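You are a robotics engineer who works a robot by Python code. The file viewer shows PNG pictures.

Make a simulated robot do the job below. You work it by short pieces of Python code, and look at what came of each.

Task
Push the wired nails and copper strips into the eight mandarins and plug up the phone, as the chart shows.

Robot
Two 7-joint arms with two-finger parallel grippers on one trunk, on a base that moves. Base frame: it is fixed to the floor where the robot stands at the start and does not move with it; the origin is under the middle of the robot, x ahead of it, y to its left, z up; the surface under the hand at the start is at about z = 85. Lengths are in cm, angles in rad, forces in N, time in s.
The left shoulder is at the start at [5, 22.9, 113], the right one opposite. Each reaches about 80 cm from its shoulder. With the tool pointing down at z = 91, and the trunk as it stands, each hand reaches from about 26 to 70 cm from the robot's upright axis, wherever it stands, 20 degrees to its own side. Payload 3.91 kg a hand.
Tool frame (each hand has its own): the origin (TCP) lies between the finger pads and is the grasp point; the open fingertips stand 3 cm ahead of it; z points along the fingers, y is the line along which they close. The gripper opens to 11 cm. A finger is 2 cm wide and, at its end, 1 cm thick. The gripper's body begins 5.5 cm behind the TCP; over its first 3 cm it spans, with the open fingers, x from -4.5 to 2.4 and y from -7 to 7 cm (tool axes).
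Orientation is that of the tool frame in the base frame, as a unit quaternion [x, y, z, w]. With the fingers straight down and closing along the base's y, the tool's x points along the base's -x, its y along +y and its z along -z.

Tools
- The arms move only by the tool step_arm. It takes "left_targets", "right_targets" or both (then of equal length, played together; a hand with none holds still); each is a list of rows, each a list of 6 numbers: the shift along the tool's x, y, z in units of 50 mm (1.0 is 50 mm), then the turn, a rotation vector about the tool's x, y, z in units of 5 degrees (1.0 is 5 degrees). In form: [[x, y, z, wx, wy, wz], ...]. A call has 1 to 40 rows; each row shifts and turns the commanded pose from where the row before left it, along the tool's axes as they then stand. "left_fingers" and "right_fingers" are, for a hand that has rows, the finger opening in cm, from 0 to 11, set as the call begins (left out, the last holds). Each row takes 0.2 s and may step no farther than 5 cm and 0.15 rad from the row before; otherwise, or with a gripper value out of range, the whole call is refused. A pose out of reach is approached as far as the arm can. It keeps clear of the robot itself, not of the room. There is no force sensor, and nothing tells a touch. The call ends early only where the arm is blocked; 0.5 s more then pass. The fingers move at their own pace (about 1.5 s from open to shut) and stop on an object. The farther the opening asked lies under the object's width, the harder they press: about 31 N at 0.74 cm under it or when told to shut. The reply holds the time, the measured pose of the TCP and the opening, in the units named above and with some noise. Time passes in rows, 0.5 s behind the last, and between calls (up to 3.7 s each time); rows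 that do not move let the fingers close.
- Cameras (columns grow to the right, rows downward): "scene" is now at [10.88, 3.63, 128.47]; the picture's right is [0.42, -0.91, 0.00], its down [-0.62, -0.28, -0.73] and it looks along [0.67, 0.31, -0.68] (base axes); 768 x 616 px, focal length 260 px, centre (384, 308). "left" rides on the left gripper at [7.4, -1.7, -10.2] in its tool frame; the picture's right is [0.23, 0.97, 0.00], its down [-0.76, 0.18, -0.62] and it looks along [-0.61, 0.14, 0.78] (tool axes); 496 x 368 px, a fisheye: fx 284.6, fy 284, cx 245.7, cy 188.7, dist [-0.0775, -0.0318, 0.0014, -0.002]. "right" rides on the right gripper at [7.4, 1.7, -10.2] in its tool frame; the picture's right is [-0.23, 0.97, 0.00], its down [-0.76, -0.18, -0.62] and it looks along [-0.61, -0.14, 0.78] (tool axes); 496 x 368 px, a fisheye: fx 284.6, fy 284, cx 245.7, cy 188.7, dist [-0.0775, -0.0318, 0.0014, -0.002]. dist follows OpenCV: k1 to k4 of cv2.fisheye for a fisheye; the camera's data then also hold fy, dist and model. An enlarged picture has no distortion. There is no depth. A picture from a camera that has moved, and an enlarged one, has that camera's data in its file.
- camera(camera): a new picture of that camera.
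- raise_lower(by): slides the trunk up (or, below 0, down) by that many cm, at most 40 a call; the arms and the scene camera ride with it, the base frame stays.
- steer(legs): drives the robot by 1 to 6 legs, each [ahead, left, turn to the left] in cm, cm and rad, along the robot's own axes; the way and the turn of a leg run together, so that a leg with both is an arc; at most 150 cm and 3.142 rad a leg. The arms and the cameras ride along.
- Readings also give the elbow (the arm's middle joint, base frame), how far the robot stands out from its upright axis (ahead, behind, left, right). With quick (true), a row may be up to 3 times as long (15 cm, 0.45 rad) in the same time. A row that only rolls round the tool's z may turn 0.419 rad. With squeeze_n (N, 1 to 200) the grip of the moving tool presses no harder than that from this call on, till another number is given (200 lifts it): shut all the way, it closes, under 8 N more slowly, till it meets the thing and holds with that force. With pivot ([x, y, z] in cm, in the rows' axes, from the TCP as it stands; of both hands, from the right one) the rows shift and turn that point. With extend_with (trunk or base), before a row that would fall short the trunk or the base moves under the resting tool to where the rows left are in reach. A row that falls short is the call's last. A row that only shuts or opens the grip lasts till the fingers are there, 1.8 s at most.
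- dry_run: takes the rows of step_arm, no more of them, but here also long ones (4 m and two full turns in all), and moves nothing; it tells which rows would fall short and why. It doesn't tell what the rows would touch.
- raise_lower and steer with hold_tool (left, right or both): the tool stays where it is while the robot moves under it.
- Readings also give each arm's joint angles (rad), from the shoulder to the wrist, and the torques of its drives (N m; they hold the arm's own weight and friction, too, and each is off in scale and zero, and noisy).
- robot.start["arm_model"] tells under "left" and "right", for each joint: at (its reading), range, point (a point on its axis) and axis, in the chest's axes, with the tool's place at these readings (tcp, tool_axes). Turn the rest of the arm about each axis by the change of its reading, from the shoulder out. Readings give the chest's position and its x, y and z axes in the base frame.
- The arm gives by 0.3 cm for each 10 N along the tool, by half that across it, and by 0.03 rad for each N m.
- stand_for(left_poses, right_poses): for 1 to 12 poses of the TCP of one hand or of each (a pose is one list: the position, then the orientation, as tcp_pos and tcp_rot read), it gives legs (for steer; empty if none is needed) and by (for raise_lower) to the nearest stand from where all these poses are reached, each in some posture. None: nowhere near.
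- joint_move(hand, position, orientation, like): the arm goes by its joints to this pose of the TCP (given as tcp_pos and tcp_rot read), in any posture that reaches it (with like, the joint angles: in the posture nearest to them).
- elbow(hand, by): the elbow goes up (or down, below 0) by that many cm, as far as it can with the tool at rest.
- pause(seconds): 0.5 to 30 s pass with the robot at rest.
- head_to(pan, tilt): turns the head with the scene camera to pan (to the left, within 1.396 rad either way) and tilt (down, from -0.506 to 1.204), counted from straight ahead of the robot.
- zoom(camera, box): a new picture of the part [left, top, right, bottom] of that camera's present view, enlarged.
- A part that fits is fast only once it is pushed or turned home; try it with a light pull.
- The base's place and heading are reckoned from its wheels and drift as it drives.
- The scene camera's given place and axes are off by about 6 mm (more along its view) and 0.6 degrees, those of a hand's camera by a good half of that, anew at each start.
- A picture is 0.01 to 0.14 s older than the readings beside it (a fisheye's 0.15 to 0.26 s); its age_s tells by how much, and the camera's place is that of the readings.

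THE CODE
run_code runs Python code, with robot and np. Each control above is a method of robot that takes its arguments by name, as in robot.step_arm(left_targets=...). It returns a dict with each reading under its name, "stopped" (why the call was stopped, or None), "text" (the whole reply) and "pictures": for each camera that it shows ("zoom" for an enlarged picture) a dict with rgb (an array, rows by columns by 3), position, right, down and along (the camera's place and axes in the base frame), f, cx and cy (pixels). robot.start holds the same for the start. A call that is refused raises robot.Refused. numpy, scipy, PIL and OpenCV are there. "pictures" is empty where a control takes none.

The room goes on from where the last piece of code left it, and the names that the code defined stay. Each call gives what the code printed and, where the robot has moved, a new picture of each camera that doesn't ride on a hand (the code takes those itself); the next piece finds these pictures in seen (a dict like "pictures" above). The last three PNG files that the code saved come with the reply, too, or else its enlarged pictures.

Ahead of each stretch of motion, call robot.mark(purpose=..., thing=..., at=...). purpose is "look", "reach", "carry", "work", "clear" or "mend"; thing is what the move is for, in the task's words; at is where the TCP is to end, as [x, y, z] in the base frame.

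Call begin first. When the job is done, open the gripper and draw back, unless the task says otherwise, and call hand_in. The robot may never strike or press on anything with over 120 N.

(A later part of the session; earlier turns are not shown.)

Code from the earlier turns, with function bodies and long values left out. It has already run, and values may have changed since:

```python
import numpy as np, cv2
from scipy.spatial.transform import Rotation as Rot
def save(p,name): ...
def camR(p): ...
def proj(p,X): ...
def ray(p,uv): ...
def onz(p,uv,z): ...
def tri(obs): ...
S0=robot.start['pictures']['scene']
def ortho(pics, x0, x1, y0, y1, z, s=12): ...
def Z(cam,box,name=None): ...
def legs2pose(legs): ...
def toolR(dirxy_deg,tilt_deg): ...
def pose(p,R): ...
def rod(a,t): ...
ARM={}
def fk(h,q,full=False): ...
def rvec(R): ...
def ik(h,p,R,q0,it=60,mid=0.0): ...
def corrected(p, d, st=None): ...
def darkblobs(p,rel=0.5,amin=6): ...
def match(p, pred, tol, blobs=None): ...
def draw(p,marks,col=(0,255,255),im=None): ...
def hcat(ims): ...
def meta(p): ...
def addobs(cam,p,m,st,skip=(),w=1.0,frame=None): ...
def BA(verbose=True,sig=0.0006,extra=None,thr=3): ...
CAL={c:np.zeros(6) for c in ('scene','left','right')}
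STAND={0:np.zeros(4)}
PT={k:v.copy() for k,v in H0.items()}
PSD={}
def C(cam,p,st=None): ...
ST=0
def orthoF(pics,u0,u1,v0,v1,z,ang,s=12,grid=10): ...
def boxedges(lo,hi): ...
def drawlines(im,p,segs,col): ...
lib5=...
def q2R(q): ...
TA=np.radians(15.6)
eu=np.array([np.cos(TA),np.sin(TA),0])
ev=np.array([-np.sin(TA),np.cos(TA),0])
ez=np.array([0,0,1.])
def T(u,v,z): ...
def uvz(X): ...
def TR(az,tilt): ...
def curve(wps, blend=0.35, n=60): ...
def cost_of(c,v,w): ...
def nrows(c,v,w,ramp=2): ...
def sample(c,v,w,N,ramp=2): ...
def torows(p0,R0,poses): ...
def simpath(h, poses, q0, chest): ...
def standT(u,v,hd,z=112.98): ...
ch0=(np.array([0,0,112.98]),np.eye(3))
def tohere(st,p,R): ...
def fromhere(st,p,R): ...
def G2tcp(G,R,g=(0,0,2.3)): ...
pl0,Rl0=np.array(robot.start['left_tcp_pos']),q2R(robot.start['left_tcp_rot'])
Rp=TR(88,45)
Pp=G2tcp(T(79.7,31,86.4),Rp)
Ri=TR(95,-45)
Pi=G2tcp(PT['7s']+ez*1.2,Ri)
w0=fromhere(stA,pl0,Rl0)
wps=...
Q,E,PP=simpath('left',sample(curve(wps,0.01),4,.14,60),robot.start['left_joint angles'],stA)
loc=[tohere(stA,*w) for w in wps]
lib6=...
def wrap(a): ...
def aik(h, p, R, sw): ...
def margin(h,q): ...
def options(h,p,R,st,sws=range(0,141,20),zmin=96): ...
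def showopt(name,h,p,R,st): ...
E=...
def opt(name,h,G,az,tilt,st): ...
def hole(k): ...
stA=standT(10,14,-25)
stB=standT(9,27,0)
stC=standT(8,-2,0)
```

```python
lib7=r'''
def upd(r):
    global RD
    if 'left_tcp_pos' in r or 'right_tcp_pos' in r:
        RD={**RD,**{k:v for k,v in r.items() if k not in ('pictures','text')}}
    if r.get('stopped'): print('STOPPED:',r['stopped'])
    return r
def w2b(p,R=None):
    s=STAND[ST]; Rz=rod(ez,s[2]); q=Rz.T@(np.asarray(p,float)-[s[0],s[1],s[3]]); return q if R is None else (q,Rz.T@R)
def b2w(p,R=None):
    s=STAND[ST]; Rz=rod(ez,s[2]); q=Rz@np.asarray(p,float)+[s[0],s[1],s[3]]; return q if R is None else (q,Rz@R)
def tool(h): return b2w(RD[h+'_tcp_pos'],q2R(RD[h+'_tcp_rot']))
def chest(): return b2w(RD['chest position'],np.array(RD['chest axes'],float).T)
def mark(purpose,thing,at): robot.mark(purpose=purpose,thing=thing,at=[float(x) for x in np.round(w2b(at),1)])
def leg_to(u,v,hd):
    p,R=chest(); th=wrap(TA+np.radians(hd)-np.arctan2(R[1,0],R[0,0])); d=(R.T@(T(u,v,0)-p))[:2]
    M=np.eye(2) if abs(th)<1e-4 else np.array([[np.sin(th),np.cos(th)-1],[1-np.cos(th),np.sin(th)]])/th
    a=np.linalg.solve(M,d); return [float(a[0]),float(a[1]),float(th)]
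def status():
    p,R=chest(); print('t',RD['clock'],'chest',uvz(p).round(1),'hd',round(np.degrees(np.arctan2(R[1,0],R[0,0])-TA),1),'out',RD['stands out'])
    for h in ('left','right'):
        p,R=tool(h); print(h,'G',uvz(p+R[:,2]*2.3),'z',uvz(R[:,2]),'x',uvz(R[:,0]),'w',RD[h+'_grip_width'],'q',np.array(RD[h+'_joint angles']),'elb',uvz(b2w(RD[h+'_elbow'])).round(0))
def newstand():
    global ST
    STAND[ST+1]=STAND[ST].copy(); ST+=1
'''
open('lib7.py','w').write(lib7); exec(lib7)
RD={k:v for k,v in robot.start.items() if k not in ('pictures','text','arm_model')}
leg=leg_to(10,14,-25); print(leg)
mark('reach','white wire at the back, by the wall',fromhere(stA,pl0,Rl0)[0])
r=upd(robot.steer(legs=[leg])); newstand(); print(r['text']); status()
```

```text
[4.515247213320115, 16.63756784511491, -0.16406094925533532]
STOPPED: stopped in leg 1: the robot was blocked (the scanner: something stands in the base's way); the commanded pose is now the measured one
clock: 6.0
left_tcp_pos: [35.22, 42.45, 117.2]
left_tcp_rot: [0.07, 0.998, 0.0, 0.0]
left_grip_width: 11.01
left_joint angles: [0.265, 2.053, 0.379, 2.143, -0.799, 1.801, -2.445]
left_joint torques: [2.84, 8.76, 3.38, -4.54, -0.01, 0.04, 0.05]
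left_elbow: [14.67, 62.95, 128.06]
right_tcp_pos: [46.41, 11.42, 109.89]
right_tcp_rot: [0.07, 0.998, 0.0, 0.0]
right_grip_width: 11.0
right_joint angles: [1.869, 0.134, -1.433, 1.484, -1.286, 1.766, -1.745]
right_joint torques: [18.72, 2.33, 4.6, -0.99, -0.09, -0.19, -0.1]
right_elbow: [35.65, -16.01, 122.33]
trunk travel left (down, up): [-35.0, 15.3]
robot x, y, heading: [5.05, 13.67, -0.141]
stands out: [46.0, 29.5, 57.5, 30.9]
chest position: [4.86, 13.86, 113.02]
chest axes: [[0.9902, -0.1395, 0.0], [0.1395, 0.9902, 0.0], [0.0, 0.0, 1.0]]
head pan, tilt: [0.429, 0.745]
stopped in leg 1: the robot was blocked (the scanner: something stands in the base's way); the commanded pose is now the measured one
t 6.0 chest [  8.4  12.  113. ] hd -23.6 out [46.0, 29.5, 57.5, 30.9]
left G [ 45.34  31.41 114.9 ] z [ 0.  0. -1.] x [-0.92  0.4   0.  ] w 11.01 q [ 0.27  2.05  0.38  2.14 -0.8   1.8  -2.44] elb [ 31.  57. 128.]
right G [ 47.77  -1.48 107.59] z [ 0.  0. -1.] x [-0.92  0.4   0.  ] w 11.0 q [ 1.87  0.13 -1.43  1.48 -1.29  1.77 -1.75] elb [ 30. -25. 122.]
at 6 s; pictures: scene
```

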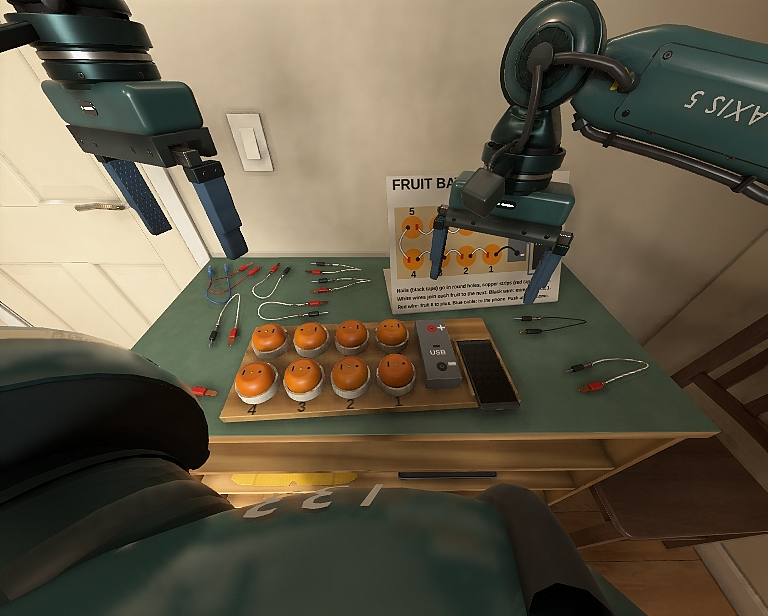

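```python
lib8=r'''
HOLES=['%d%s'%(i,c) for i in range(1,9) for c in 'ns']+['plus','minus','usb']
USED=set()
SIZE={'scene':(768,616),'left':(496,368),'right':(496,368)}
def Z(cam,box,name=None):
    p=robot.zoom(camera=cam,box=[float(b) for b in box])['pictures']['zoom']; p['cam']=cam
    if name: save(p,name)
    return p
def CAM(cam):
    p=robot.camera(camera=cam)['pictures'][cam]; p['cam']=cam; return p
def C(cam,p=None,st=None):
    if p is None: p=cam; cam=p['cam']
    return corrected(p,CAL[cam],STAND[ST if st is None else st])
def ZP(cam,X,half,name=None,full=None):
    # zoom about world point(s) X; half: half-width in cm at that distance. returns corrected picture (raw in ['raw'])
    full=full or CAM(cam); pc=C(full); X=np.atleast_2d(X); Xm=X.mean(0); uv=proj(pc,Xm); W,Hh=SIZE[cam]
    c=(Xm-pc['position'])@camR(pc); d=np.linalg.norm(c)
    hw=half*pc['f']/(c[2] if cam=='scene' else d); hh=hw*(616/768 if cam=='scene' else 1)
    b=[max(0,uv[0]-hw),max(0,uv[1]-hh),min(W,uv[0]+hw),min(Hh,uv[1]+hh)]
    p=Z(cam,b,name); q=C(p); q['raw']=p; return q
def holesin(q,tol=0.35,names=None):
    names=[k for k in (names or HOLES) if k not in USED]
    d=np.linalg.norm(PT['2n']-q['position'])
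    return match(q,{k:proj(q,PT[k]) for k in names},q['f']*tol/d)
def addpic(q,m,skip=(),w=1.0): addobs(q['cam'],q['raw'],m,ST,skip=skip,w=w)
def mid(*ks): return np.mean([PT[k] for k in ks],0)
'''
open('lib8.py','w').write(lib8); exec(lib8)
fs=CAM('scene'); fl=CAM('left'); fr=CAM('right')
qs=[ZP('scene',mid('3s','6n'),11,full=fs),ZP('scene',mid('1n','8s'),11,full=fs),ZP('left',mid('3s','6n'),10,full=fl),ZP('right',mid('1n','8n'),7,full=fr)]
ms=[holesin(q,.5) for q in qs]
save(hcat([draw(q,m) for q,m in zip(qs[:2],ms[:2])]),'z1.png'); save(hcat([fl,fr]+[draw(q,m) for q,m in zip(qs[2:],ms[2:])]),'z2.png')
zb=ZP('scene',T(76,50,86.4),17,'z3.png',full=fs)
```

```text
at 6 s; pictures: z1.png, z2.png, z3.png
```

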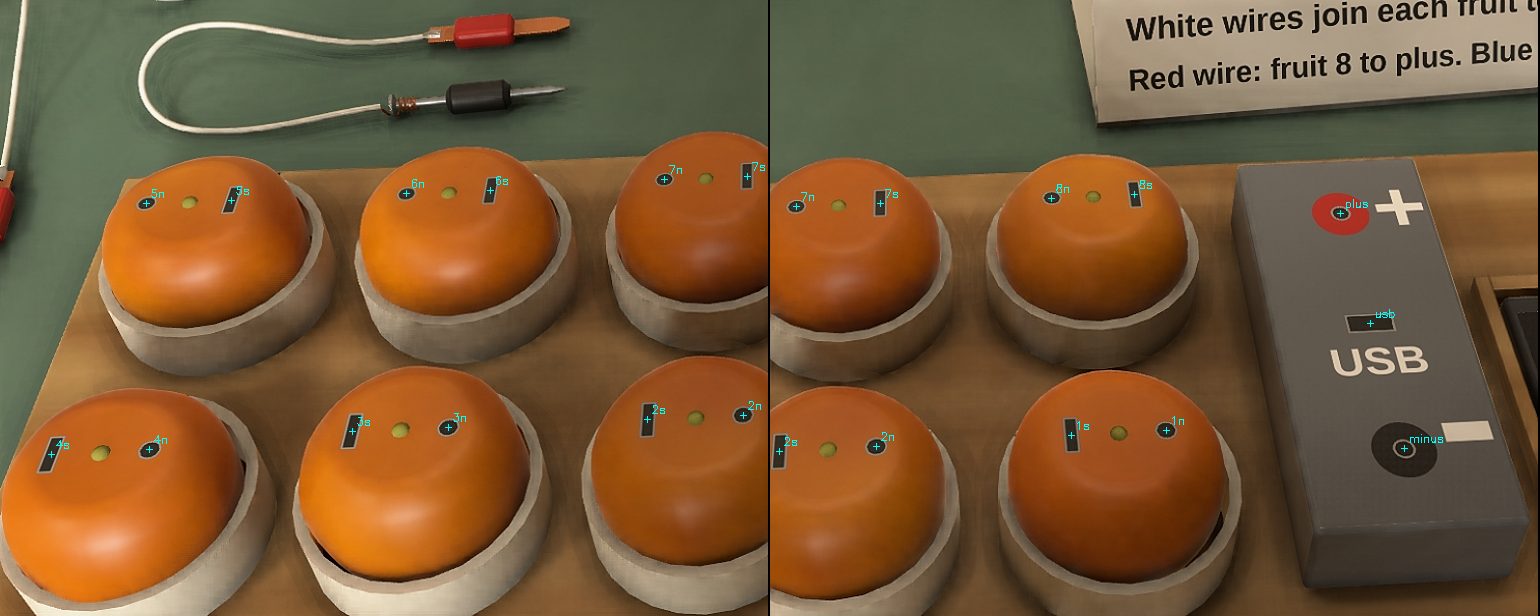

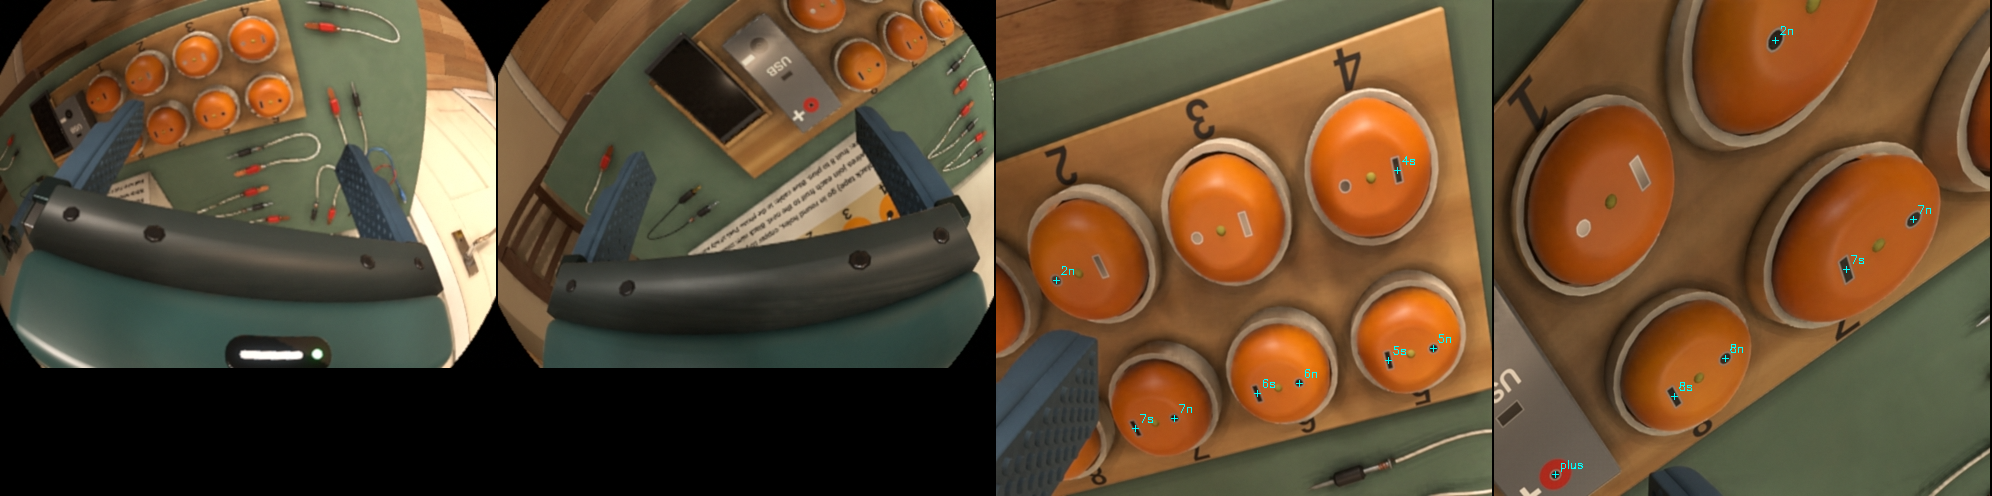

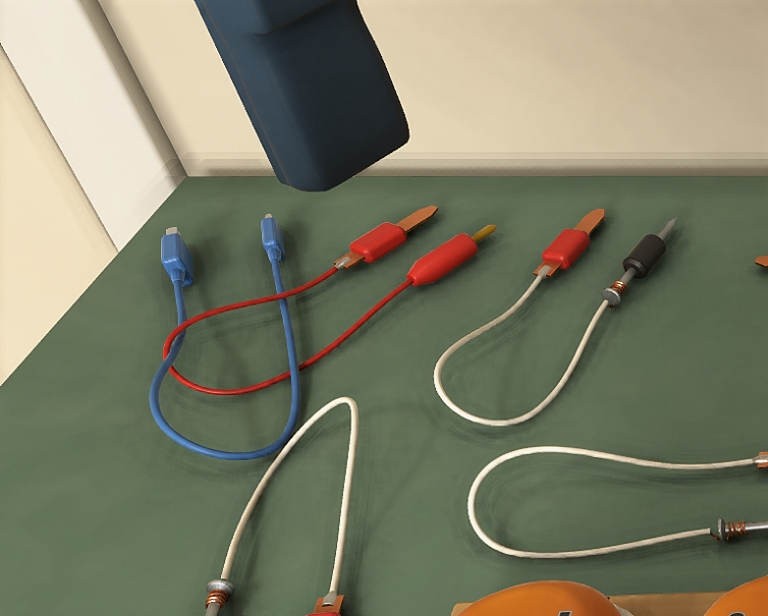

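```python
lib9=r'''
def greyblobs(p,amin=6):
    im=cv2.GaussianBlur(np.asarray(p['rgb']).astype(np.float32),(0,0),0.7); s=im[...,0]-im[...,2]
    k=min(int(max(15,p['f']*0.04))|1,121)
    bg=cv2.morphologyEx(s,cv2.MORPH_CLOSE,cv2.getStructuringElement(cv2.MORPH_RECT,(k,k)))
    m=((s<0.55*bg)&(bg>60)).astype(np.uint8)
    n,lab,st,cen=cv2.connectedComponentsWithStats(m); out=[]
    for i in range(1,n):
        if st[i,4]<amin or st[i,4]>30000: continue
        ys,xs=np.nonzero(lab==i)
        if xs.min()==0 or ys.min()==0 or xs.max()==m.shape[1]-1 or ys.max()==m.shape[0]-1: continue
        out.append(dict(uv=np.array([xs.mean()+.5,ys.mean()+.5]),area=int(st[i,4]),pts=np.stack([xs+.5,ys+.5],1)))
    return out
def planepts(q,pts,z):
    d=np.c_[(pts[:,0]-q['cx'])/q['f'],(pts[:,1]-q['cy'])/q['f'],np.ones(len(pts))]@camR(q).T
    return q['position']+d*((z-q['position'][2])/d[:,2:3])
def shape(q,b,z):
    X=planepts(q,b['pts'],z)[:,:2]; w,V=np.linalg.eigh(np.cov(X.T)); a=np.degrees(np.arctan2(V[1,1],V[0,1])); return np.sqrt(np.maximum(w[::-1],0)*12),(a+90)%180-90
def holesin(q,tol=0.35,names=None):
    names=[k for k in (names or HOLES) if k not in USED]
    d=np.linalg.norm(PT['2n']-q['position']); t=q['f']*tol/d
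    fr=[k for k in names if k[0].isdigit()]; bx=[k for k in names if not k[0].isdigit()]
    m=match(q,{k:proj(q,PT[k]) for k in fr},t,greyblobs(q)) if fr else {}
    if bx: m.update(match(q,{k:proj(q,PT[k]) for k in bx},t*.6,darkblobs(q)))
    out={}
    for k,b in m.items():
        s,a=shape(q,b,PT[k][2]); b['size']=s; b['ang']=a
        if k[0].isdigit():
            ok=(0.35<s[1] and s[0]<0.68 and s[0]/s[1]<1.3) if k[1]=='n' else (1.1<s[0]<1.5 and 0.2<s[1]<0.55)
        else: ok=(1.1<s[0]<1.5 and .35<s[1]<.7) if k=='usb' else (s[0]/s[1]<1.25 and s[0]<1.8)
        if ok: out[k]=b
    return out
'''
open('lib9.py','w').write(lib9); exec(lib9)
ms=[holesin(q,.5) for q in qs]
for q,m in zip(qs,ms):
    print(q['cam'],{k:(b['size'].round(2).tolist(),round(b['ang'],1)) for k,b in m.items()})
    addpic(q,m,w=1 if q['cam']=='scene' else .7)
BA()
for k in PT: print(k,PT[k],PSD[k])
```

```text
scene {'2n': ([0.5, 0.49], np.float64(-69.3)), '2s': ([1.12, 0.4], np.float64(20.4)), '3n': ([0.51, 0.49], np.float64(-71.7)), '3s': ([1.12, 0.41], np.float64(20.0)), '4n': ([0.51, 0.49], np.float64(-80.3)), '4s': ([1.13, 0.41], np.float64(20.4)), '5n': ([0.52, 0.49], np.float64(-78.3)), '5s': ([1.13, 0.4], np.float64(20.9)), '6n': ([0.51, 0.5], np.float64(58.8)), '6s': ([1.11, 0.4], np.float64(20.6)), '7n': ([0.51, 0.49], np.float64(-66.2)), '7s': ([1.12, 0.39], np.float64(19.3))}
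scene {'1n': ([0.5, 0.49], np.float64(-62.5)), '1s': ([1.12, 0.4], np.float64(20.3)), '2n': ([0.51, 0.49], np.float64(-76.4)), '7n': ([0.51, 0.49], np.float64(78.2)), '7s': ([1.12, 0.4], np.float64(20.0)), '8n': ([0.5, 0.5], np.float64(-33.5)), '8s': ([1.12, 0.4], np.float64(20.6)), 'plus': ([0.41, 0.39], np.float64(-74.3)), 'minus': ([0.4, 0.38], np.float64(-89.6)), 'usb': ([1.25, 0.51], np.float64(-69.4))}
left {'2n': ([0.48, 0.48], np.float64(-69.3)), '3n': ([0.45, 0.45], np.float64(59.0)), '4n': ([0.49, 0.48], np.float64(80.5)), '4s': ([1.1, 0.4], np.float64(20.0)), '5n': ([0.49, 0.46], np.float64(-57.8)), '6n': ([0.49, 0.46], np.float64(-56.5)), '7n': ([0.48, 0.47], np.float64(-55.2))}
right {'1n': ([0.46, 0.44], np.float64(-56.9)), '2n': ([0.49, 0.49], np.float64(-51.7)), '7n': ([0.5, 0.49], np.float64(48.7)), '8n': ([0.5, 0.48], np.float64(84.5)), 'plus': ([0.36, 0.34], np.float64(-57.0))}
n 98 median res 0.16 cost 21.4 it 17
scene [-0.14 -0.16  0.06] [-0.22 -0.06 -0.45] sd [0.21 0.22 0.31] [0.19 0.18 0.17]
left [ 0.02  0.33 -0.11] [-0.29  0.08  0.  ] sd [0.24 0.18 0.27] [0.18 0.18 0.16]
right [-0.19 -0.33  0.23] [ 0.12 -0.17 -0.08] sd [0.2  0.19 0.29] [0.19 0.17 0.16]
stand 1 [-0.11  0.01  0.02] -0.026 sd [0.11 0.14]
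pose noise rms 0.014 0.00029
bad []
1s [40.74 22.51 92.17] [0.3  0.21 0.46]
1n [41.64 20.12 92.17] [0.31 0.2  0.46]
2s [37.96 29.79 92.17] [0.28 0.25 0.46]
2n [38.87 27.39 92.16] [0.29 0.23 0.46]
3s [35.32 37.25 92.15] [0.27 0.32 0.47]
3n [36.18 34.84 92.15] [0.27 0.29 0.46]
4s [32.33 44.47 92.15] [0.26 0.39 0.47]
4n [33.23 42.07 92.14] [0.26 0.36 0.46]
5n [40.72 47.65 92.12] [0.32 0.43 0.48]
5s [41.61 45.26 92.11] [0.33 0.41 0.48]
6n [43.42 40.26 92.12] [0.33 0.35 0.47]
6s [44.3  37.85 92.13] [0.34 0.33 0.47]
7n [46.3  32.89 92.12] [0.36 0.28 0.47]
7s [47.16 30.47 92.16] [0.37 0.26 0.47]
8n [48.95 25.51 92.13] [0.38 0.23 0.47]
8s [49.78 23.09 92.18] [0.4  0.22 0.48]
plus [52.23 16.91 90.77] [0.42 0.2  0.5 ]
minus [43.93 13.81 90.81] [0.33 0.2  0.48]
usb [48.11 15.37 90.75] [0.39 0.2  0.5 ]
W1nt [25.95 50.25 86.4 ] [0.27 0.51 0.64]
W1st [29.93 50.63 86.3 ] [0.29 0.52 0.65]
bc [26.08 45.91 87.86] [0.26 0.44 0.6 ]
Bnt [64.81 -0.19 86.35] [0.98 0.33 0.95]
Bpt [60.99 -1.49 86.47] [0.8  0.34 0.85]
W3nt [54.45 41.16 86.18] [0.48 0.41 0.59]
at 6 s; pictures: none, as the robot has not moved
```

```python
def jmove(h,G,R,sw,br=-1):
    p=G2tcp(G,R); o=[r for r in options(h,p,R,chest(),sws=[sw]) if r[1][5]*br>0]
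    q=max(o,key=lambda r:r[2])[1]; print(h,'like',q)
    pb,Rb=w2b(p,R)
    return upd(robot.joint_move(hand=h,position=[float(x) for x in pb],orientation=[float(x) for x in Rot.from_matrix(Rb).as_quat()],like=[float(x) for x in q]))
RL=TR(95,15); GL=T(65,32,107)
showopt('l','left',G2tcp(GL,RL),RL,chest())
RR_=TR(-130,-35); GR=T(49,3,104)
showopt('r','right',G2tcp(GR,RR_),RR_,chest())
mark('reach','copper strip of the rear white wire',G2tcp(GL,RL))
r=jmove('left',GL,RL,90); status()
```

```text
l left wrist [47. 36. 15.] L 46.0
    br 1 sw [100, 120, 140] best 120 [-0.58  2.3   0.57  1.57 -1.14  1.65  2.44] 0.27
    br -1 sw [100, 120, 140] best 120 [-0.58  2.3   0.57  1.57  2.   -1.65 -0.7 ] 0.27
r right wrist [37. -4.  8.] L 38.6
    br 1 sw [60, 80, 100, 140] best 80 [ 1.56  0.38 -1.29  1.9  -1.63  1.24 -2.88] 0.12
    br -1 sw [40, 60, 80, 100, 120, 140] best 80 [ 1.56  0.38 -1.29  1.9   1.51 -1.24  0.26] 0.61
Traceback (most recent call last):
  File "code20", line 12, in <module>
    r=jmove('left',GL,RL,90); status()
  File "code20", line 4, in jmove
    q=max(o,key=lambda r:r[2])[1]; print(h,'like',q)
      ~~~^^^^^^^^^^^^^^^^^^^^^
ValueError: max() iterable argument is empty
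at 6 s; pictures: none, as the robot has not moved
```

```python
for G,R in [(T(68,30,101),TR(92,15)),(T(70,30,100),TR(92,25)),(T(68,28,100),TR(92,10)),(T(79.7,31,86.4),TR(88,40))]:
    p=G2tcp(G,R); print(uvz(G))
    for sw,q,m,E in options('left',p,R,chest(),sws=range(40,161,20)):
        if q[5]<0: print('  ',sw,q,round(m,2),uvz(E))
```

```text
[ 68.  30. 101.]
   100 [ 2.03  0.97 -1.96  1.5   1.66 -1.79 -0.66] 0.22 [ 47.84  46.61 120.72]
   100 [-1.11  2.17  1.18  1.5   1.66 -1.79 -0.66] 0.04 [ 47.84  46.61 120.72]
   120 [ 2.33  0.83 -2.46  1.5   1.91 -1.56 -0.71] 0.1 [ 46.39  44.5  126.93]
   120 [-0.81  2.31  0.68  1.5   1.91 -1.56 -0.71] 0.26 [ 46.39  44.5  126.93]
   140 [-0.66  2.52  0.32  1.5   2.18 -1.34 -0.82] 0.05 [ 44.87  40.35 131.98]
[ 70.  30. 100.]
   100 [ 1.89  0.86 -1.88  1.38  1.51 -1.9  -0.69] 0.11 [ 49.99  43.16 119.32]
   120 [ 2.16  0.75 -2.34  1.38  1.78 -1.68 -0.7 ] 0.22 [ 48.84  41.24 125.09]
   120 [-0.98  2.39  0.8   1.38  1.78 -1.68 -0.7 ] 0.17 [ 48.84  41.24 125.09]
[ 68.  28. 100.]
   80 [ 1.59  0.99 -1.34  1.51  1.46 -1.95 -0.64] 0.05 [ 49.06  46.42 113.79]
   100 [ 2.01  0.97 -1.96  1.51  1.71 -1.71 -0.64] 0.29 [ 47.94  46.58 120.44]
   100 [-1.13  2.17  1.19  1.51  1.71 -1.71 -0.64] 0.02 [ 47.94  46.58 120.44]
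   120 [ 2.32  0.83 -2.46  1.51  1.96 -1.48 -0.71] 0.11 [ 46.55  44.45 126.68]
   120 [-0.82  2.31  0.68  1.51  1.96 -1.48 -0.71] 0.26 [ 46.55  44.45 126.68]
   140 [-0.67  2.51  0.32  1.51  2.24 -1.27 -0.83] 0.05 [ 45.07  40.29 131.77]
[79.7 31.  86.4]
   40 [ 1.16  0.34 -0.61  0.57  0.02 -1.85 -1.3 ] 0.15 [ 51.28  28.42 102.77]
   60 [ 1.23  0.41 -0.97  0.57  0.38 -1.83 -1.2 ] 0.17 [ 51.92  29.8  104.52]
   80 [ 1.33  0.45 -1.35  0.57  0.73 -1.78 -1.11] 0.23 [ 52.47  30.47 106.65]
   100 [ 1.44  0.45 -1.73  0.57  1.08 -1.7  -1.05] 0.3 [ 52.86  30.38 108.92]
   120 [ 1.54  0.42 -2.11  0.57  1.42 -1.61 -1.02] 0.4 [ 53.04  29.53 111.06]
   140 [ 1.62  0.36 -2.47  0.57  1.75 -1.51 -1.02] 0.09 [ 52.99  28.01 112.8 ]
at 6 s; pictures: none, as the robot has not moved
```

```python
def jmove(h,G,R,sw,br=-1,fam=True):
    p=G2tcp(G,R); o=[r for r in options(h,p,R,chest(),sws=[sw]) if r[1][5]*br>0 and (r[1][1]<1.57)==fam]
    q=max(o,key=lambda r:r[2])[1]; print(h,'like',q)
    pb,Rb=w2b(p,R)
    return upd(robot.joint_move(hand=h,position=[float(x) for x in pb],orientation=[float(x) for x in Rot.from_matrix(Rb).as_quat()],like=[float(x) for x in q]))
RL=TR(92,15); GL=T(69,30,100)
mark('reach','copper strip of the rear white wire',G2tcp(GL,RL))
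r=jmove('left',GL,RL,105); status()
fl=CAM('left'); save(fl,'l.png')
```

```text
left like [ 2.07  0.94 -2.08  1.46  1.7  -1.72 -0.69]
t 11.3 chest [  8.3  12.1 113. ] hd -23.6 out [56.0, 29.5, 53.9, 30.9]
left G [ 68.9   29.94 100.13] z [-0.01  0.26 -0.97] x [-0.04  0.96  0.26] w 11.01 q [ 2.02  0.95 -2.    1.46  1.66 -1.76 -0.68] elb [ 48.  46. 121.]
right G [ 47.67  -1.46 107.6 ] z [ 0.  0. -1.] x [-0.92  0.4   0.  ] w 11.0 q [ 1.87  0.14 -1.44  1.48 -1.28  1.76 -1.75] elb [ 30. -25. 122.]
at 11 s; pictures: scene, l.png
```

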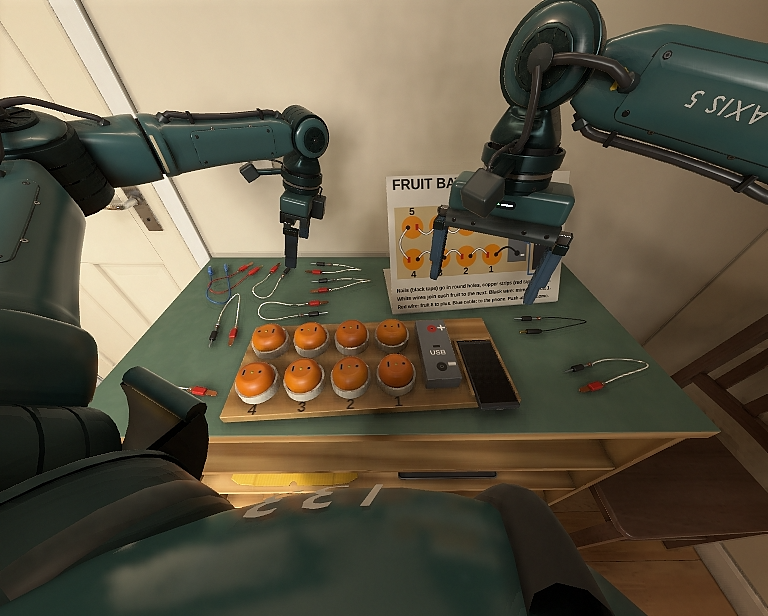

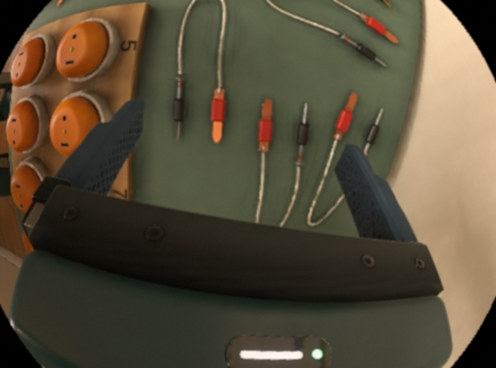

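```python
mark('reach','nail of the rear white wire (wait beside fruit 8)',G2tcp(GR,RR_))
r=jmove('right',GR,RR_,85); status()
fs=CAM('scene'); fl=CAM('left'); fr=CAM('right')
qs=[ZP('left',mid('5n','6s','4s'),6.5,full=fl),ZP('right',mid('7n','8s'),6,full=fr),ZP('right',mid('5n','6s'),6,full=fr),ZP('right',mid('1n','2s'),6,full=fr)]
ms=[holesin(q,.4) for q in qs]
save(hcat([draw(q,m) for q,m in zip(qs,ms)]),'z1.png')
qa=ZP('scene',T(74,29,86.4),10,full=fs); qb=ZP('left',T(77.7,29,86.4),8,full=fl); qc=ZP('left',T(66,28,86.4),7,full=fl)
save(hcat([qa,qb,qc]),'z2.png')
qh=ZP('scene',T(69,28,110),14,full=fs); save(hcat([qh,fr]),'z3.png')
```

```text
right like [ 1.64  0.39 -1.37  1.9   1.55 -1.17  0.26]
t 15.6 chest [  8.3  11.9 112.9] hd -23.6 out [56.1, 29.5, 53.9, 38.8]
left G [ 68.94  29.9  100.12] z [-0.01  0.26 -0.97] x [-0.04  0.96  0.26] w 11.01 q [ 2.02  0.95 -1.99  1.46  1.66 -1.76 -0.68] elb [ 48.  46. 121.]
right G [ 48.95   2.94 103.94] z [ 0.37  0.44 -0.82] x [-0.52 -0.63 -0.58] w 11.0 q [ 1.62  0.39 -1.34  1.91  1.54 -1.19  0.26] elb [ 27. -32. 115.]
at 16 s; pictures: scene, z1.png, z2.png, z3.png
```

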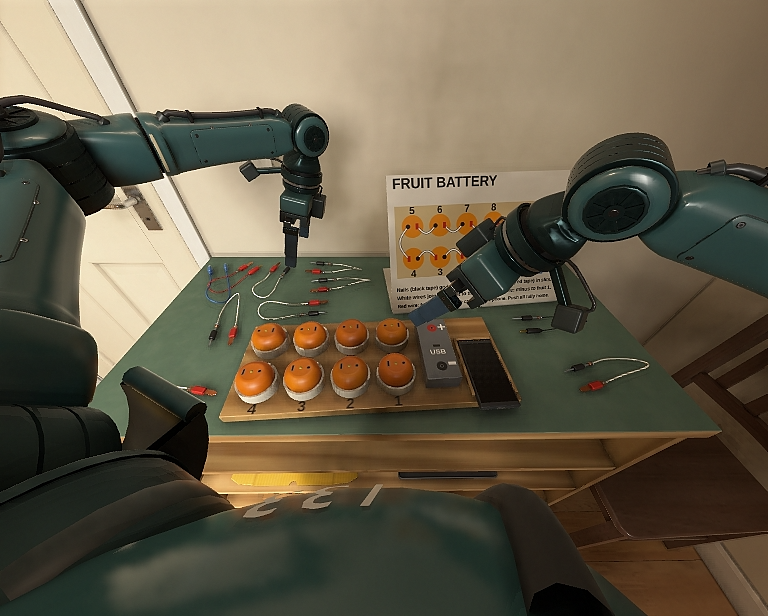

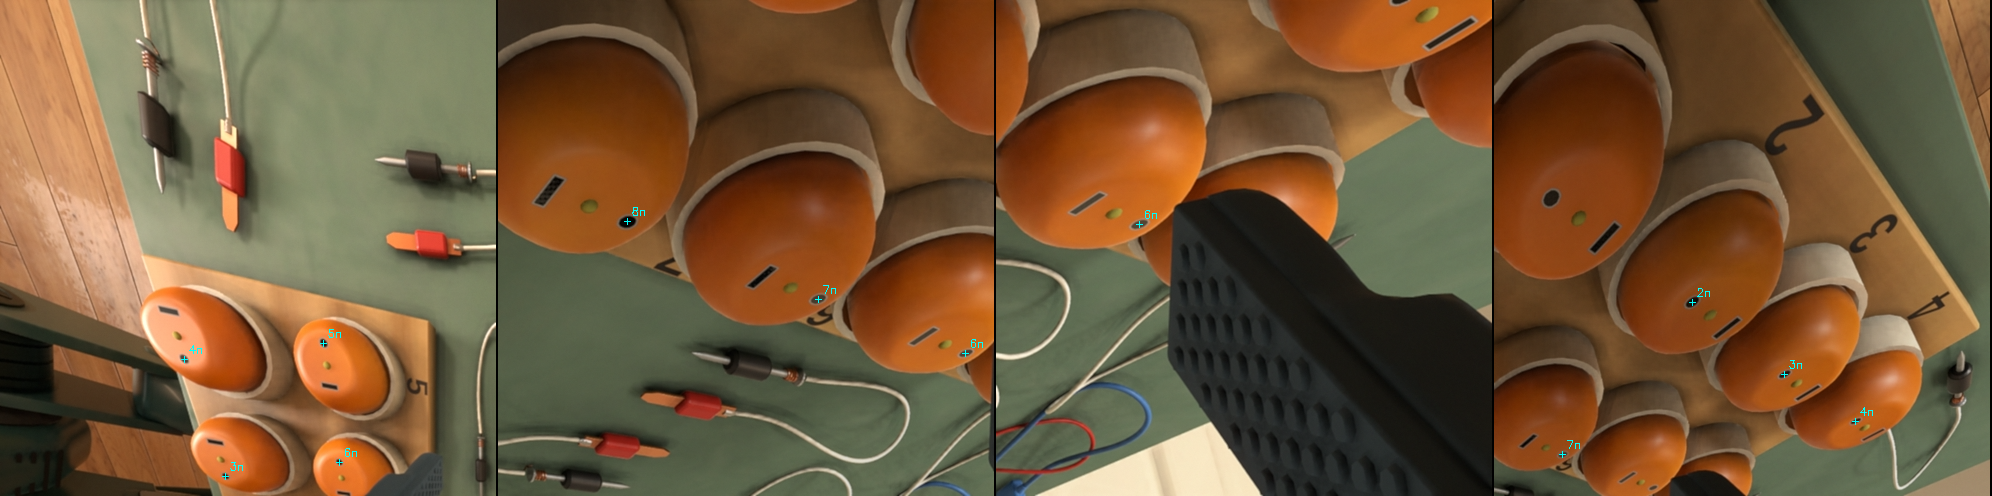

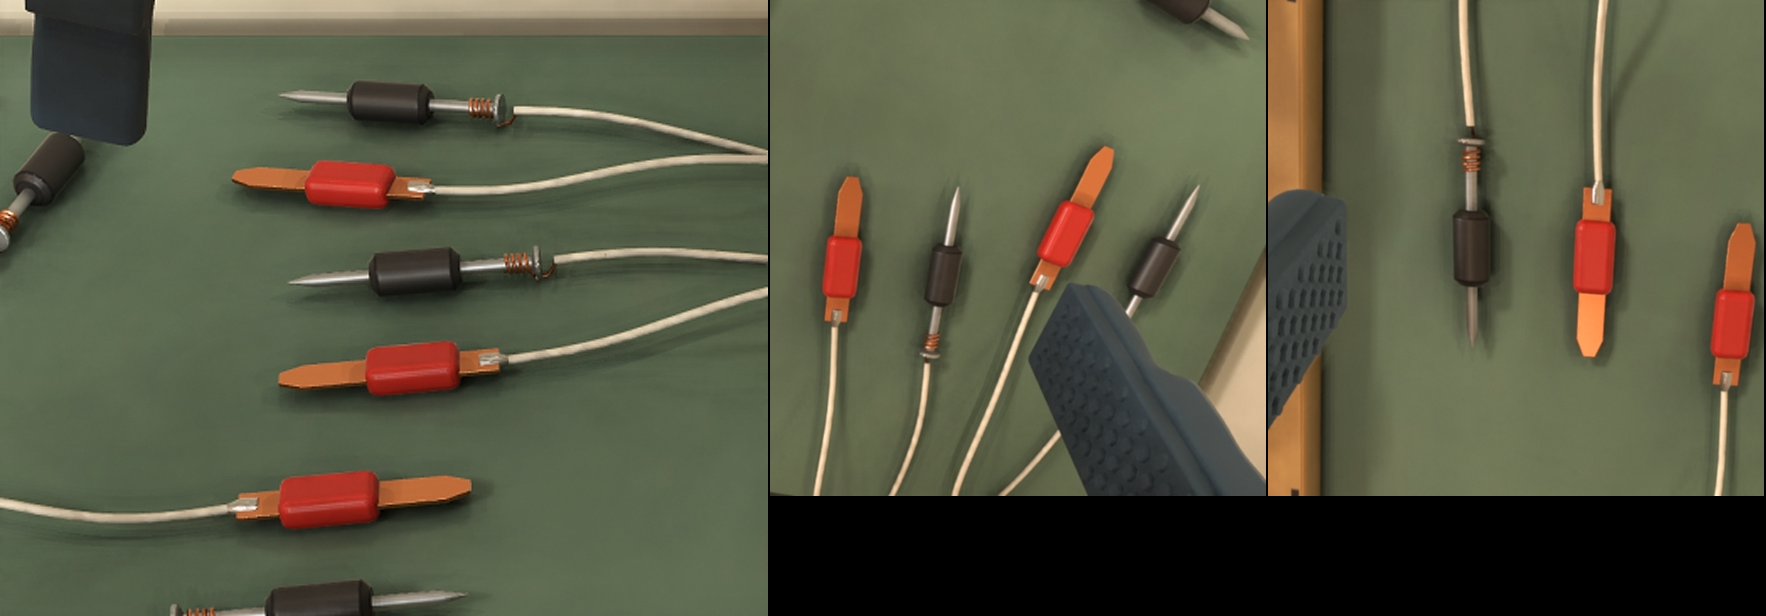

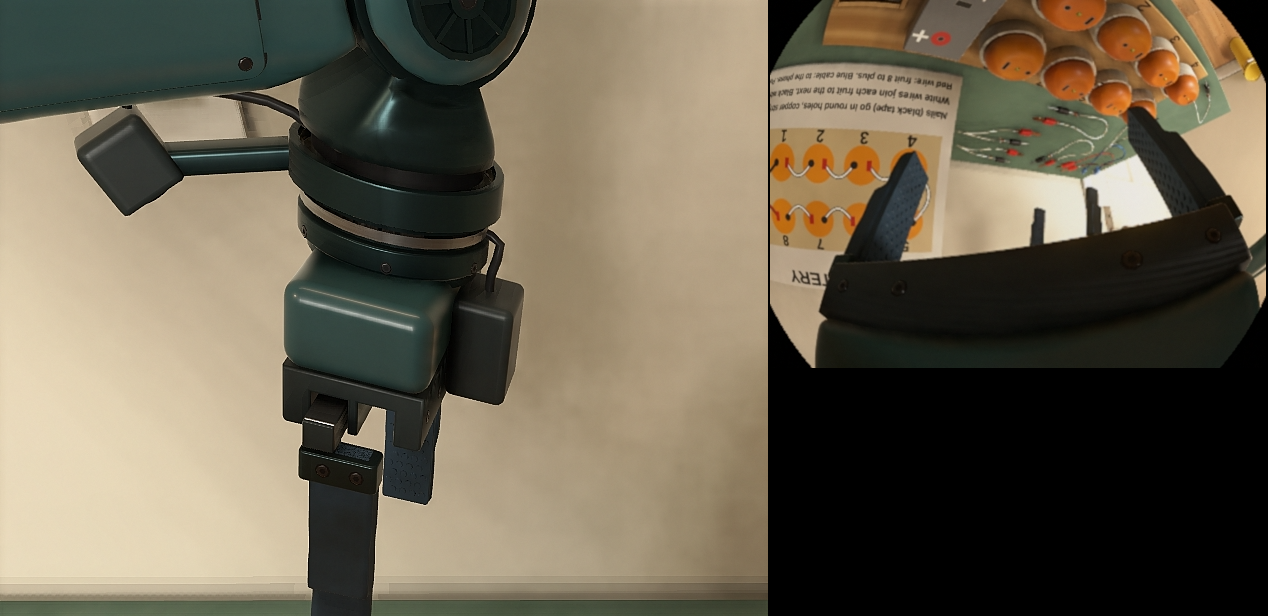

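```python
lib9=lib9.replace("1.1<s[0]<1.5 and 0.2<s[1]<0.55","0.98<s[0]<1.3 and 0.22<s[1]<0.52"); open('lib9.py','w').write(lib9); exec(lib9)
ms=[holesin(q,.4) for q in qs]
for q,m in zip(qs,ms): print(list(m)); addpic(q,m,w=.6)
def addpt(k,obs,w=.4):
    if k not in PT: PT[k]=tri(obs)[0]
    for q,uv in obs: addpic(q,{k:uv},w=w)
addpt('W5st',[(qa,(232,178)),(qb,(338,148))]); addpt('W5nt',[(qa,(278,96)),(qb,(428,185))])
addpt('W4st',[(qa,(279,379)),(qb,(81,177)),(qc,(475,224)),(qs[1],(171,453))]); addpt('W4nt',[(qa,(289,282)),(qb,(188,186)),(qs[1],(132,487))])
addpt('W3st',[(qa,(471,486)),(qc,(321,356)),(qs[1],(143,397))]); addpt('W3nt',[(qa,(467,594)),(qc,(205,347)),(qs[1],(194,353))])
addpt('W1st',[(qs[0],(233,231))],.25); addpt('W1nt',[(qs[0],(162,194))],.25)
BA()
for k in PT: print(k,uvz(PT[k]),PSD[k])
```

```text
['3n', '3s', '4n', '4s', '5n', '5s', '6n']
['6n', '6s', '7n', '7s', '8n']
['3s', '6n', '6s']
['2n', '2s', '3n', '3s', '4n', '7n', '7s']
n 139 median res 0.2 cost 41.1 it 20
scene [0.1  0.09 0.29] [-0.16  0.   -0.44] sd [0.14 0.15 0.16] [0.14 0.14 0.13]
left [0.17 0.32 0.4 ] [-0.42  0.16  0.04] sd [0.11 0.12 0.14] [0.14 0.13 0.13]
right [-0.31 -0.19  0.96] [-0.08 -0.1  -0.03] sd [0.08 0.14 0.11] [0.13 0.13 0.13]
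stand 1 [0.05 0.27 0.02] -0.021 sd [0.06 0.07]
pose noise rms 0.014 0.00029
bad []
1s [46.06 10.65 91.13] [0.07 0.07 0.15]
1n [46.29  8.05 91.13] [0.06 0.07 0.15]
2s [45.32 18.55 91.15] [0.06 0.09 0.14]
2n [45.56 15.96 91.13] [0.06 0.08 0.14]
3s [44.78 26.6  91.12] [0.07 0.1  0.15]
3n [44.97 24.   91.12] [0.07 0.1  0.14]
4s [43.83 34.51 91.13] [0.09 0.13 0.15]
4n [44.05 31.91 91.12] [0.08 0.12 0.15]
5n [52.94 35.35 91.1 ] [0.09 0.13 0.15]
5s [53.15 32.74 91.1 ] [0.09 0.13 0.15]
6n [53.57 27.34 91.09] [0.08 0.11 0.15]
6s [53.77 24.73 91.1 ] [0.08 0.11 0.15]
7n [54.37 19.31 91.11] [0.07 0.1  0.15]
7s [54.56 16.7  91.13] [0.07 0.09 0.15]
8n [54.94 11.34 91.12] [0.07 0.08 0.15]
8s [55.12  8.73 91.15] [0.12 0.09 0.18]
plus [55.85  1.99 89.69] [0.09 0.07 0.17]
minus [46.83  1.22 89.73] [0.08 0.06 0.17]
usb [51.35  1.61 89.69] [0.15 0.07 0.21]
W1nt [39.13 41.9  85.32] [0.12 0.17 0.19]
W1st [43.2  41.26 85.11] [0.12 0.16 0.19]
bc [38.09 37.64 86.74] [0.14 0.23 0.35]
Bnt [ 63.75 -18.39  85.  ] [0.81 0.17 0.79]
Bpt [ 59.55 -18.59  85.18] [0.62 0.17 0.68]
W3nt [64.6  25.14 85.16] [0.09 0.12 0.18]
W5st [81.73 34.87 84.94] [0.2  0.19 0.31]
W5nt [85.73 34.52 85.07] [0.24 0.2  0.33]
W4st [72.57 31.41 84.99] [0.12 0.15 0.2 ]
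W4nt [76.62 32.12 85.07] [0.14 0.16 0.21]
W3st [68.59 25.74 85.05] [0.11 0.13 0.19]
at 16 s; pictures: none, as the robot has not moved
```

```python
lib10=r'''
def colmask(q,col):
    im=cv2.GaussianBlur(np.asarray(q['rgb']).astype(np.float32),(0,0),0.7); r,g,b=im[...,0],im[...,1],im[...,2]
    if col=='red': m=(r>60)&(g<0.36*r)&(b<0.36*r)&(g-b<0.11*r)
    elif col=='blue': m=(b>1.25*r)&(b>1.12*g)&(b>70)
    elif col=='black': m=(np.maximum(r,g)<75)&(g<1.08*r+2)&(r<1.55*b+6)
    return m.astype(np.uint8)
def handle(q,X,col,tol=2.0,openr=0.25):
    d=np.linalg.norm(X-q['position']); s=q['f']/((X-q['position'])@camR(q)[:,2]); m=colmask(q,col)
    m=cv2.morphologyEx(m,cv2.MORPH_CLOSE,cv2.getStructuringElement(cv2.MORPH_ELLIPSE,(int(s*.2)|1,)*2))
    m=cv2.morphologyEx(m,cv2.MORPH_OPEN,cv2.getStructuringElement(cv2.MORPH_ELLIPSE,(int(s*openr*2)|1,)*2))
    n,lab,st,cen=cv2.connectedComponentsWithStats(m); u=proj(q,X); best=None
    for i in range(1,n):
        if st[i,4]<0.6*s*s: continue
        dd=np.linalg.norm(cen[i]-u)
        if dd<tol*s and (best is None or dd<best[0]): best=(dd,i)
    if best is None: return None
    ys,xs=np.nonzero(lab==best[1]); hull=cv2.convexHull(np.stack([xs,ys],1)); M=cv2.moments(hull)
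    return dict(uv=np.array([M['m10']/M['m00'],M['m01']/M['m00']])+.5,hull=hull,pts=np.stack([xs+.5,ys+.5],1))
def RC(q): # re-correct with the newest calibration
    r=C(q['raw']); r['raw']=q['raw']; return r
'''
open('lib10.py','w').write(lib10); exec(lib10)
qa,qb,qc=RC(qa),RC(qb),RC(qc)
ims=[np.ascontiguousarray(q['rgb']).copy() for q in (qa,qb,qc)]
for nm,X,col in (('W5s',T(81.7,31.8,85),'red'),('W4s',T(73,28.3,85),'red'),('W3s',T(68.3,28.8,85),'red'),('W4n',T(77,29,85),'black'),('W3n',T(64.3,28.2,85),'black')):
    o=[]
    for q,im in zip((qa,qb,qc),ims):
        b=handle(q,X,col)
        if b: o.append((q,b['uv'])); cv2.polylines(im,[b['hull']],True,(0,255,255),1); sh=shape(q,b,85.05)
    if len(o)>1: Xh,res=tri(o); print(nm,uvz(Xh),res,sh,'tip dist',np.linalg.norm(PT[nm+'t']-Xh))
print('W3 strip',[uvz(onz(qc,u,85.05)) for u in ((321,356),(324,294),(328,221),(329,189),(311,320),(337,320),(306,257),(346,257))])
print('W3 nail',[uvz(onz(qc,u,85.15)) for u in ((205,347),(205,286),(204,209),(203,142),(186,247),(223,247),(200,295),(210,295))])
save(hcat(ims),'z1.png')
Gs=T(81.7,31.8,85.0); pc,Rc=chest(); print(uvz(pc))
for hd in (-32,-36):
    st=standT(8.3,12,hd); print(hd)
    opt('W5s','left',Gs,90,45,st); opt('7s','left',hole('7s'),95,-45,st); opt('8n','right',hole('8n'),-125,-35,st); opt('take','right',T(55,15,100),-120,-35,st)
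Sc=C('scene',S0,0); 
for uv in ((381.5,290.5),(541.5,293),(112,341),(667,418),(240,232),(380,241)): print(uvz(onz(Sc,uv,84.6)))
print('chartTL',uvz(tri([(Sc,(383,164)),(C(fs),(386.5,175.5))])[0]))
```

```text
W5s [81.39 31.5  84.99] [0.02 0.02] (array([2.26, 1.42]), np.float64(-79.04921072242479)) tip dist 3.3918834181510773
W4s [73.17 28.09 85.01] [0.03 0.02 0.01] (array([2.26, 1.26]), np.float64(-64.04914896213313)) tip dist 3.3802151625306864
W3s [67.96 29.14 85.03] [0.02 0.02] (array([2.25, 1.24]), np.float64(-65.13170176114485)) tip dist 3.4632418981360567
W4n [77.21 28.6  85.15] [0.08 0.08] (array([2.54, 1.89]), np.float64(-56.88465080510153)) tip dist 3.5644881281998817
W3n [64.22 28.45 85.21] [0.04 0.04] (array([2.76, 1.56]), np.float64(-64.39282968486685)) tip dist 3.3389975862402266
W3 strip [array([68.56, 25.75, 85.05]), array([68.18, 27.9 , 85.05]), array([67.78, 30.28, 85.05]), array([67.59, 31.27, 85.05]), array([67.94, 26.92, 85.05]), array([68.81, 27.13, 85.05]), array([67.32, 28.96, 85.05]), array([68.62, 29.29, 85.05])]
W3 nail [array([64.59, 25.12, 85.15]), array([64.24, 27.21, 85.15]), array([63.81, 29.65, 85.15]), array([63.45, 31.64, 85.15]), array([63.43, 28.32, 85.15]), array([64.61, 28.62, 85.15]), array([64.13, 26.87, 85.15]), array([64.45, 26.95, 85.15])]
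[  8.5   12.09 112.93]
-32
W5s left wrist [ 60.  43. -13.] L 59.7
    br 1 sw [0, 20, 60, 80, 100, 120, 140] best 120 [ 1.48  0.59 -2.08  0.57 -1.8   1.63  2.15] 0.38
    br -1 sw [0, 20, 40, 60, 80, 100, 120, 140] best 120 [ 1.48  0.59 -2.08  0.57  1.34 -1.63 -0.99] 0.38
7s left wrist [28. 41. -6.] L 29.3
    br 1 sw [60, 80, 100, 120, 140] best 60 [-0.36  0.98  0.48  2.27 -1.58  1.27  2.61] 0.24
    br -1 sw [60, 80, 100, 120, 140] best 60 [-0.36  0.98  0.48  2.27  1.56 -1.27 -0.53] 0.24
8n right wrist [39. 12. -3.] L 49.0
    br 1 sw [40, 140] best 40 [ 0.98 -0.24 -1.02  1.41 -2.21  1.45  2.94] 0.06
    br -1 sw [40, 60, 80, 100, 120, 140] best 80 [ 1.41 -0.1  -1.49  1.41  1.41 -1.03 -0.02] 0.3
take right wrist [38. 15.  4.] L 50.8
    br 1 sw [40, 120, 140] best 120 [ 1.96 -0.24 -1.86  1.31 -0.95  0.73  2.89] 0.11
    br -1 sw [40, 60, 80, 100, 120, 140] best 80 [ 1.54 -0.22 -1.39  1.31  1.54 -1.14 -0.1 ] 0.19
-36
W5s left wrist [ 57.  47. -13.] L 58.4
    br 1 sw [0, 20, 60, 80, 100, 120, 140] best 120 [ 1.52  0.75 -2.1   0.73 -1.81  1.64  2.22] 0.37
    br -1 sw [0, 20, 40, 60, 80, 100, 120, 140] best 120 [ 1.52  0.75 -2.1   0.73  1.33 -1.64 -0.92] 0.37
7s left wrist [25. 42. -6.] L 28.3
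    br 1 sw [60, 80, 100, 120, 140] best 60 [-0.53  0.91  0.68  2.31 -1.56  1.29  2.59] 0.2
    br -1 sw [60, 80, 100, 120, 140] best 60 [-0.53  0.91  0.68  2.31  1.58 -1.29 -0.56] 0.2
8n right wrist [38. 15. -3.] L 50.3
    br 1 sw [40, 60, 120, 140] best 40 [ 1.   -0.31 -1.04  1.34 -2.19  1.43  2.89] 0.09
    br -1 sw [40, 60, 80, 100, 120, 140] best 80 [ 1.41 -0.19 -1.5   1.34  1.44 -1.02 -0.08] 0.21
take right wrist [37. 18.  4.] L 52.1
    br 1 sw [60, 80, 100, 120, 140] best 60 [ 1.34 -0.36 -1.16  1.23 -1.84  1.34  2.95] 0.04
    br -1 sw [60, 80, 100, 120, 140] best 80 [ 1.54 -0.3  -1.39  1.23  1.57 -1.14 -0.16] 0.1
[64.7   9.57 84.6 ]
[ 70.78 -32.39  84.6 ]
[37.93 63.95 84.6 ]
[ 38.87 -44.24  84.6 ]
[88.97 65.17 84.6 ]
[91.09 14.59 84.6 ]
chartTL [ 79.59  11.72 111.23]
at 16 s; pictures: z1.png
```

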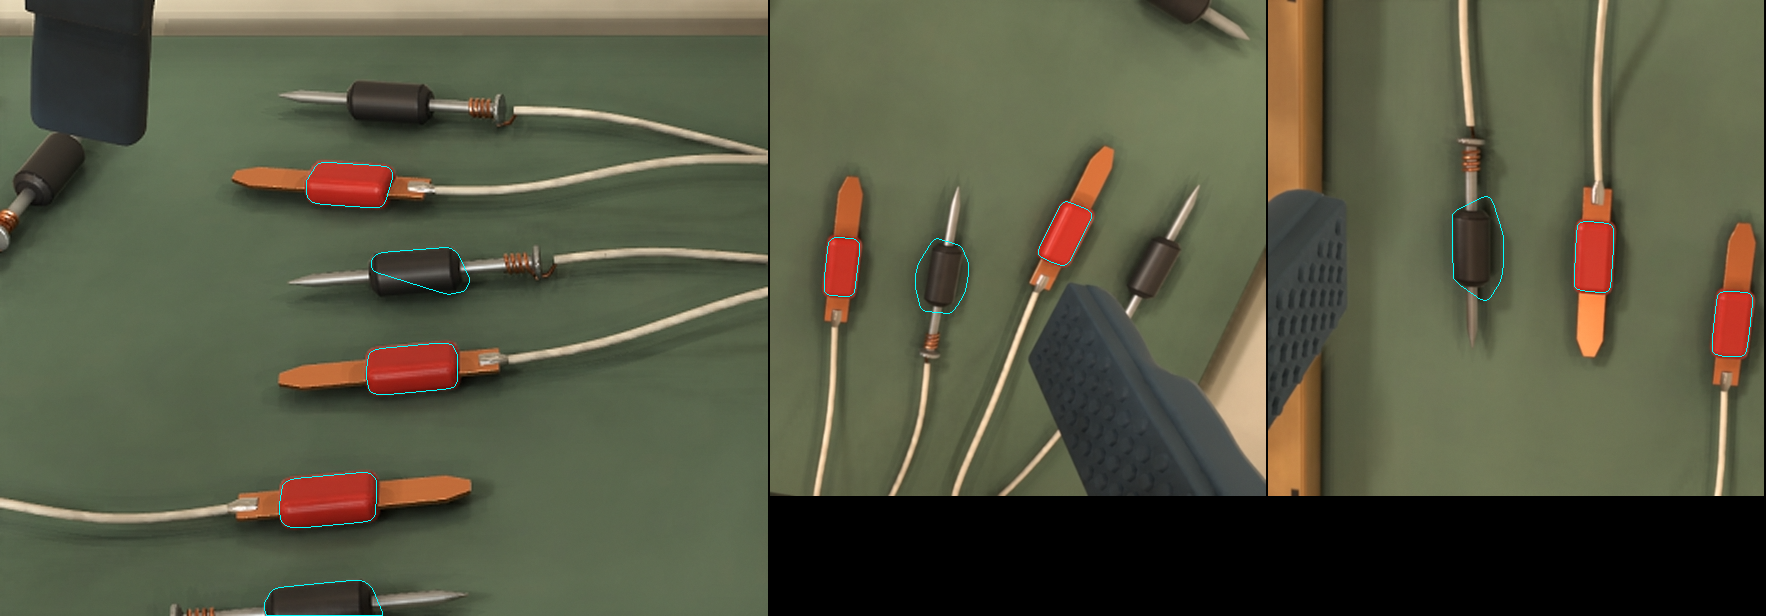

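```python
lib11=r'''
def build(left=None,right=None,v=3.6,w=0.14,ramp=2,blend=.35,N=None):
    cs={}
    for h,wp in (('left',left),('right',right)):
        if wp: cs[h]=curve([tool(h)]+list(wp),blend)
    n=N or max(nrows(c,v,w,ramp) for c in cs.values())
    while True:
        ps={h:sample(c,v,w,n,ramp) for h,c in cs.items()}; rows={h:torows(*tool(h),ps[h]) for h in ps}
        if all(np.linalg.norm(r[:3])<.98 and np.linalg.norm(r[3:])*np.radians(5)<.149 for h in rows for r in rows[h]): break
        n+=1
    return rows,ps
def check(rows):
    n=len(next(iter(rows.values()))); k=int(np.ceil(n/40)); rr={}
    for h,r in rows.items():
        if k>1:
            p,R=np.zeros(3),np.eye(3); ps=[]
            for x in r: p=p+R@np.array(x[:3])*5; R=R@Rot.from_rotvec(np.array(x[3:])*np.radians(5)).as_matrix(); ps.append((p,R))
            r=torows(np.zeros(3),np.eye(3),ps[::-1][::k][::-1])
        rr[h+'_targets']=r
    t=robot.dry_run(**rr)['text']; return t
def go(left=None,right=None,lf=None,rf=None,dry=False,force=False,kw={},**k):
    rows,ps=build(left,right,**k); t=check(rows); n=len(next(iter(rows.values())))
    bad='short' in t and 'no row' not in t.lower()
    if dry or (bad and not force): print('DRY' if dry else 'NOT RUN',n,'rows:',t); return None if not dry else ps
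    for i in range(0,n,40):
        a={h+'_targets':r[i:i+40] for h,r in rows.items()}
        if lf is not None and 'left' in rows: a['left_fingers']=lf
        if rf is not None and 'right' in rows: a['right_fingers']=rf
        r=upd(robot.step_arm(**a,**kw))
        if r.get('stopped'): break
    for h in rows:
        p,R=tool(h); print(h,n,'rows; err',uvz(p-ps[h][-1][0]),round(np.degrees(np.linalg.norm(rvec(R.T@ps[h][-1][1]))),2),'deg w',RD[h+'_grip_width'],'q',np.array(RD[h+'_joint angles']),'elb',uvz(b2w(RD[h+'_elbow'])).round(0))
    return r
def tablegrasp(Hc,az,a,ztab,c=0.0,front=0.95):
    R=TR(az,a); t=np.radians(a); d=T(np.cos(np.radians(az)),np.sin(np.radians(az)),0)
    p=np.array(Hc,float)+d*(front-(3*np.sin(t)+np.cos(t))); p[2]=ztab+c+3*np.cos(t)+np.sin(t)
    return p,R
def azim(d): d=uvz(d); return np.degrees(np.arctan2(d[1],d[0]))
'''
open('lib11.py','w').write(lib11); exec(lib11)
ZT=84.65
Hc=T(81.39,31.5,84.99); az=azim(PT['W5st']-Hc); print(az)
pg,Rg=tablegrasp(Hc,az,35,ZT)
ps=go(left=[(pg+ez*5-eu*1,Rg),(pg+ez*2.5,Rg),(pg,Rg)],dry=True)
showopt('g','left',pg,Rg,chest())
```

```text
84.19407664802988
DRY 8 rows: every row is in reach
g left wrist [ 63.  35. -10.] L 59.9
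    br 1 sw [0, 60, 80, 100, 120, 140] best 120 [ 1.54  0.44 -2.1   0.54 -1.67  1.52  2.02] 0.46
    br -1 sw [0, 20, 40, 60, 80, 100, 120, 140] best 120 [ 1.54  0.44 -2.1   0.54  1.47 -1.52 -1.12] 0.46
at 16 s; pictures: scene
```

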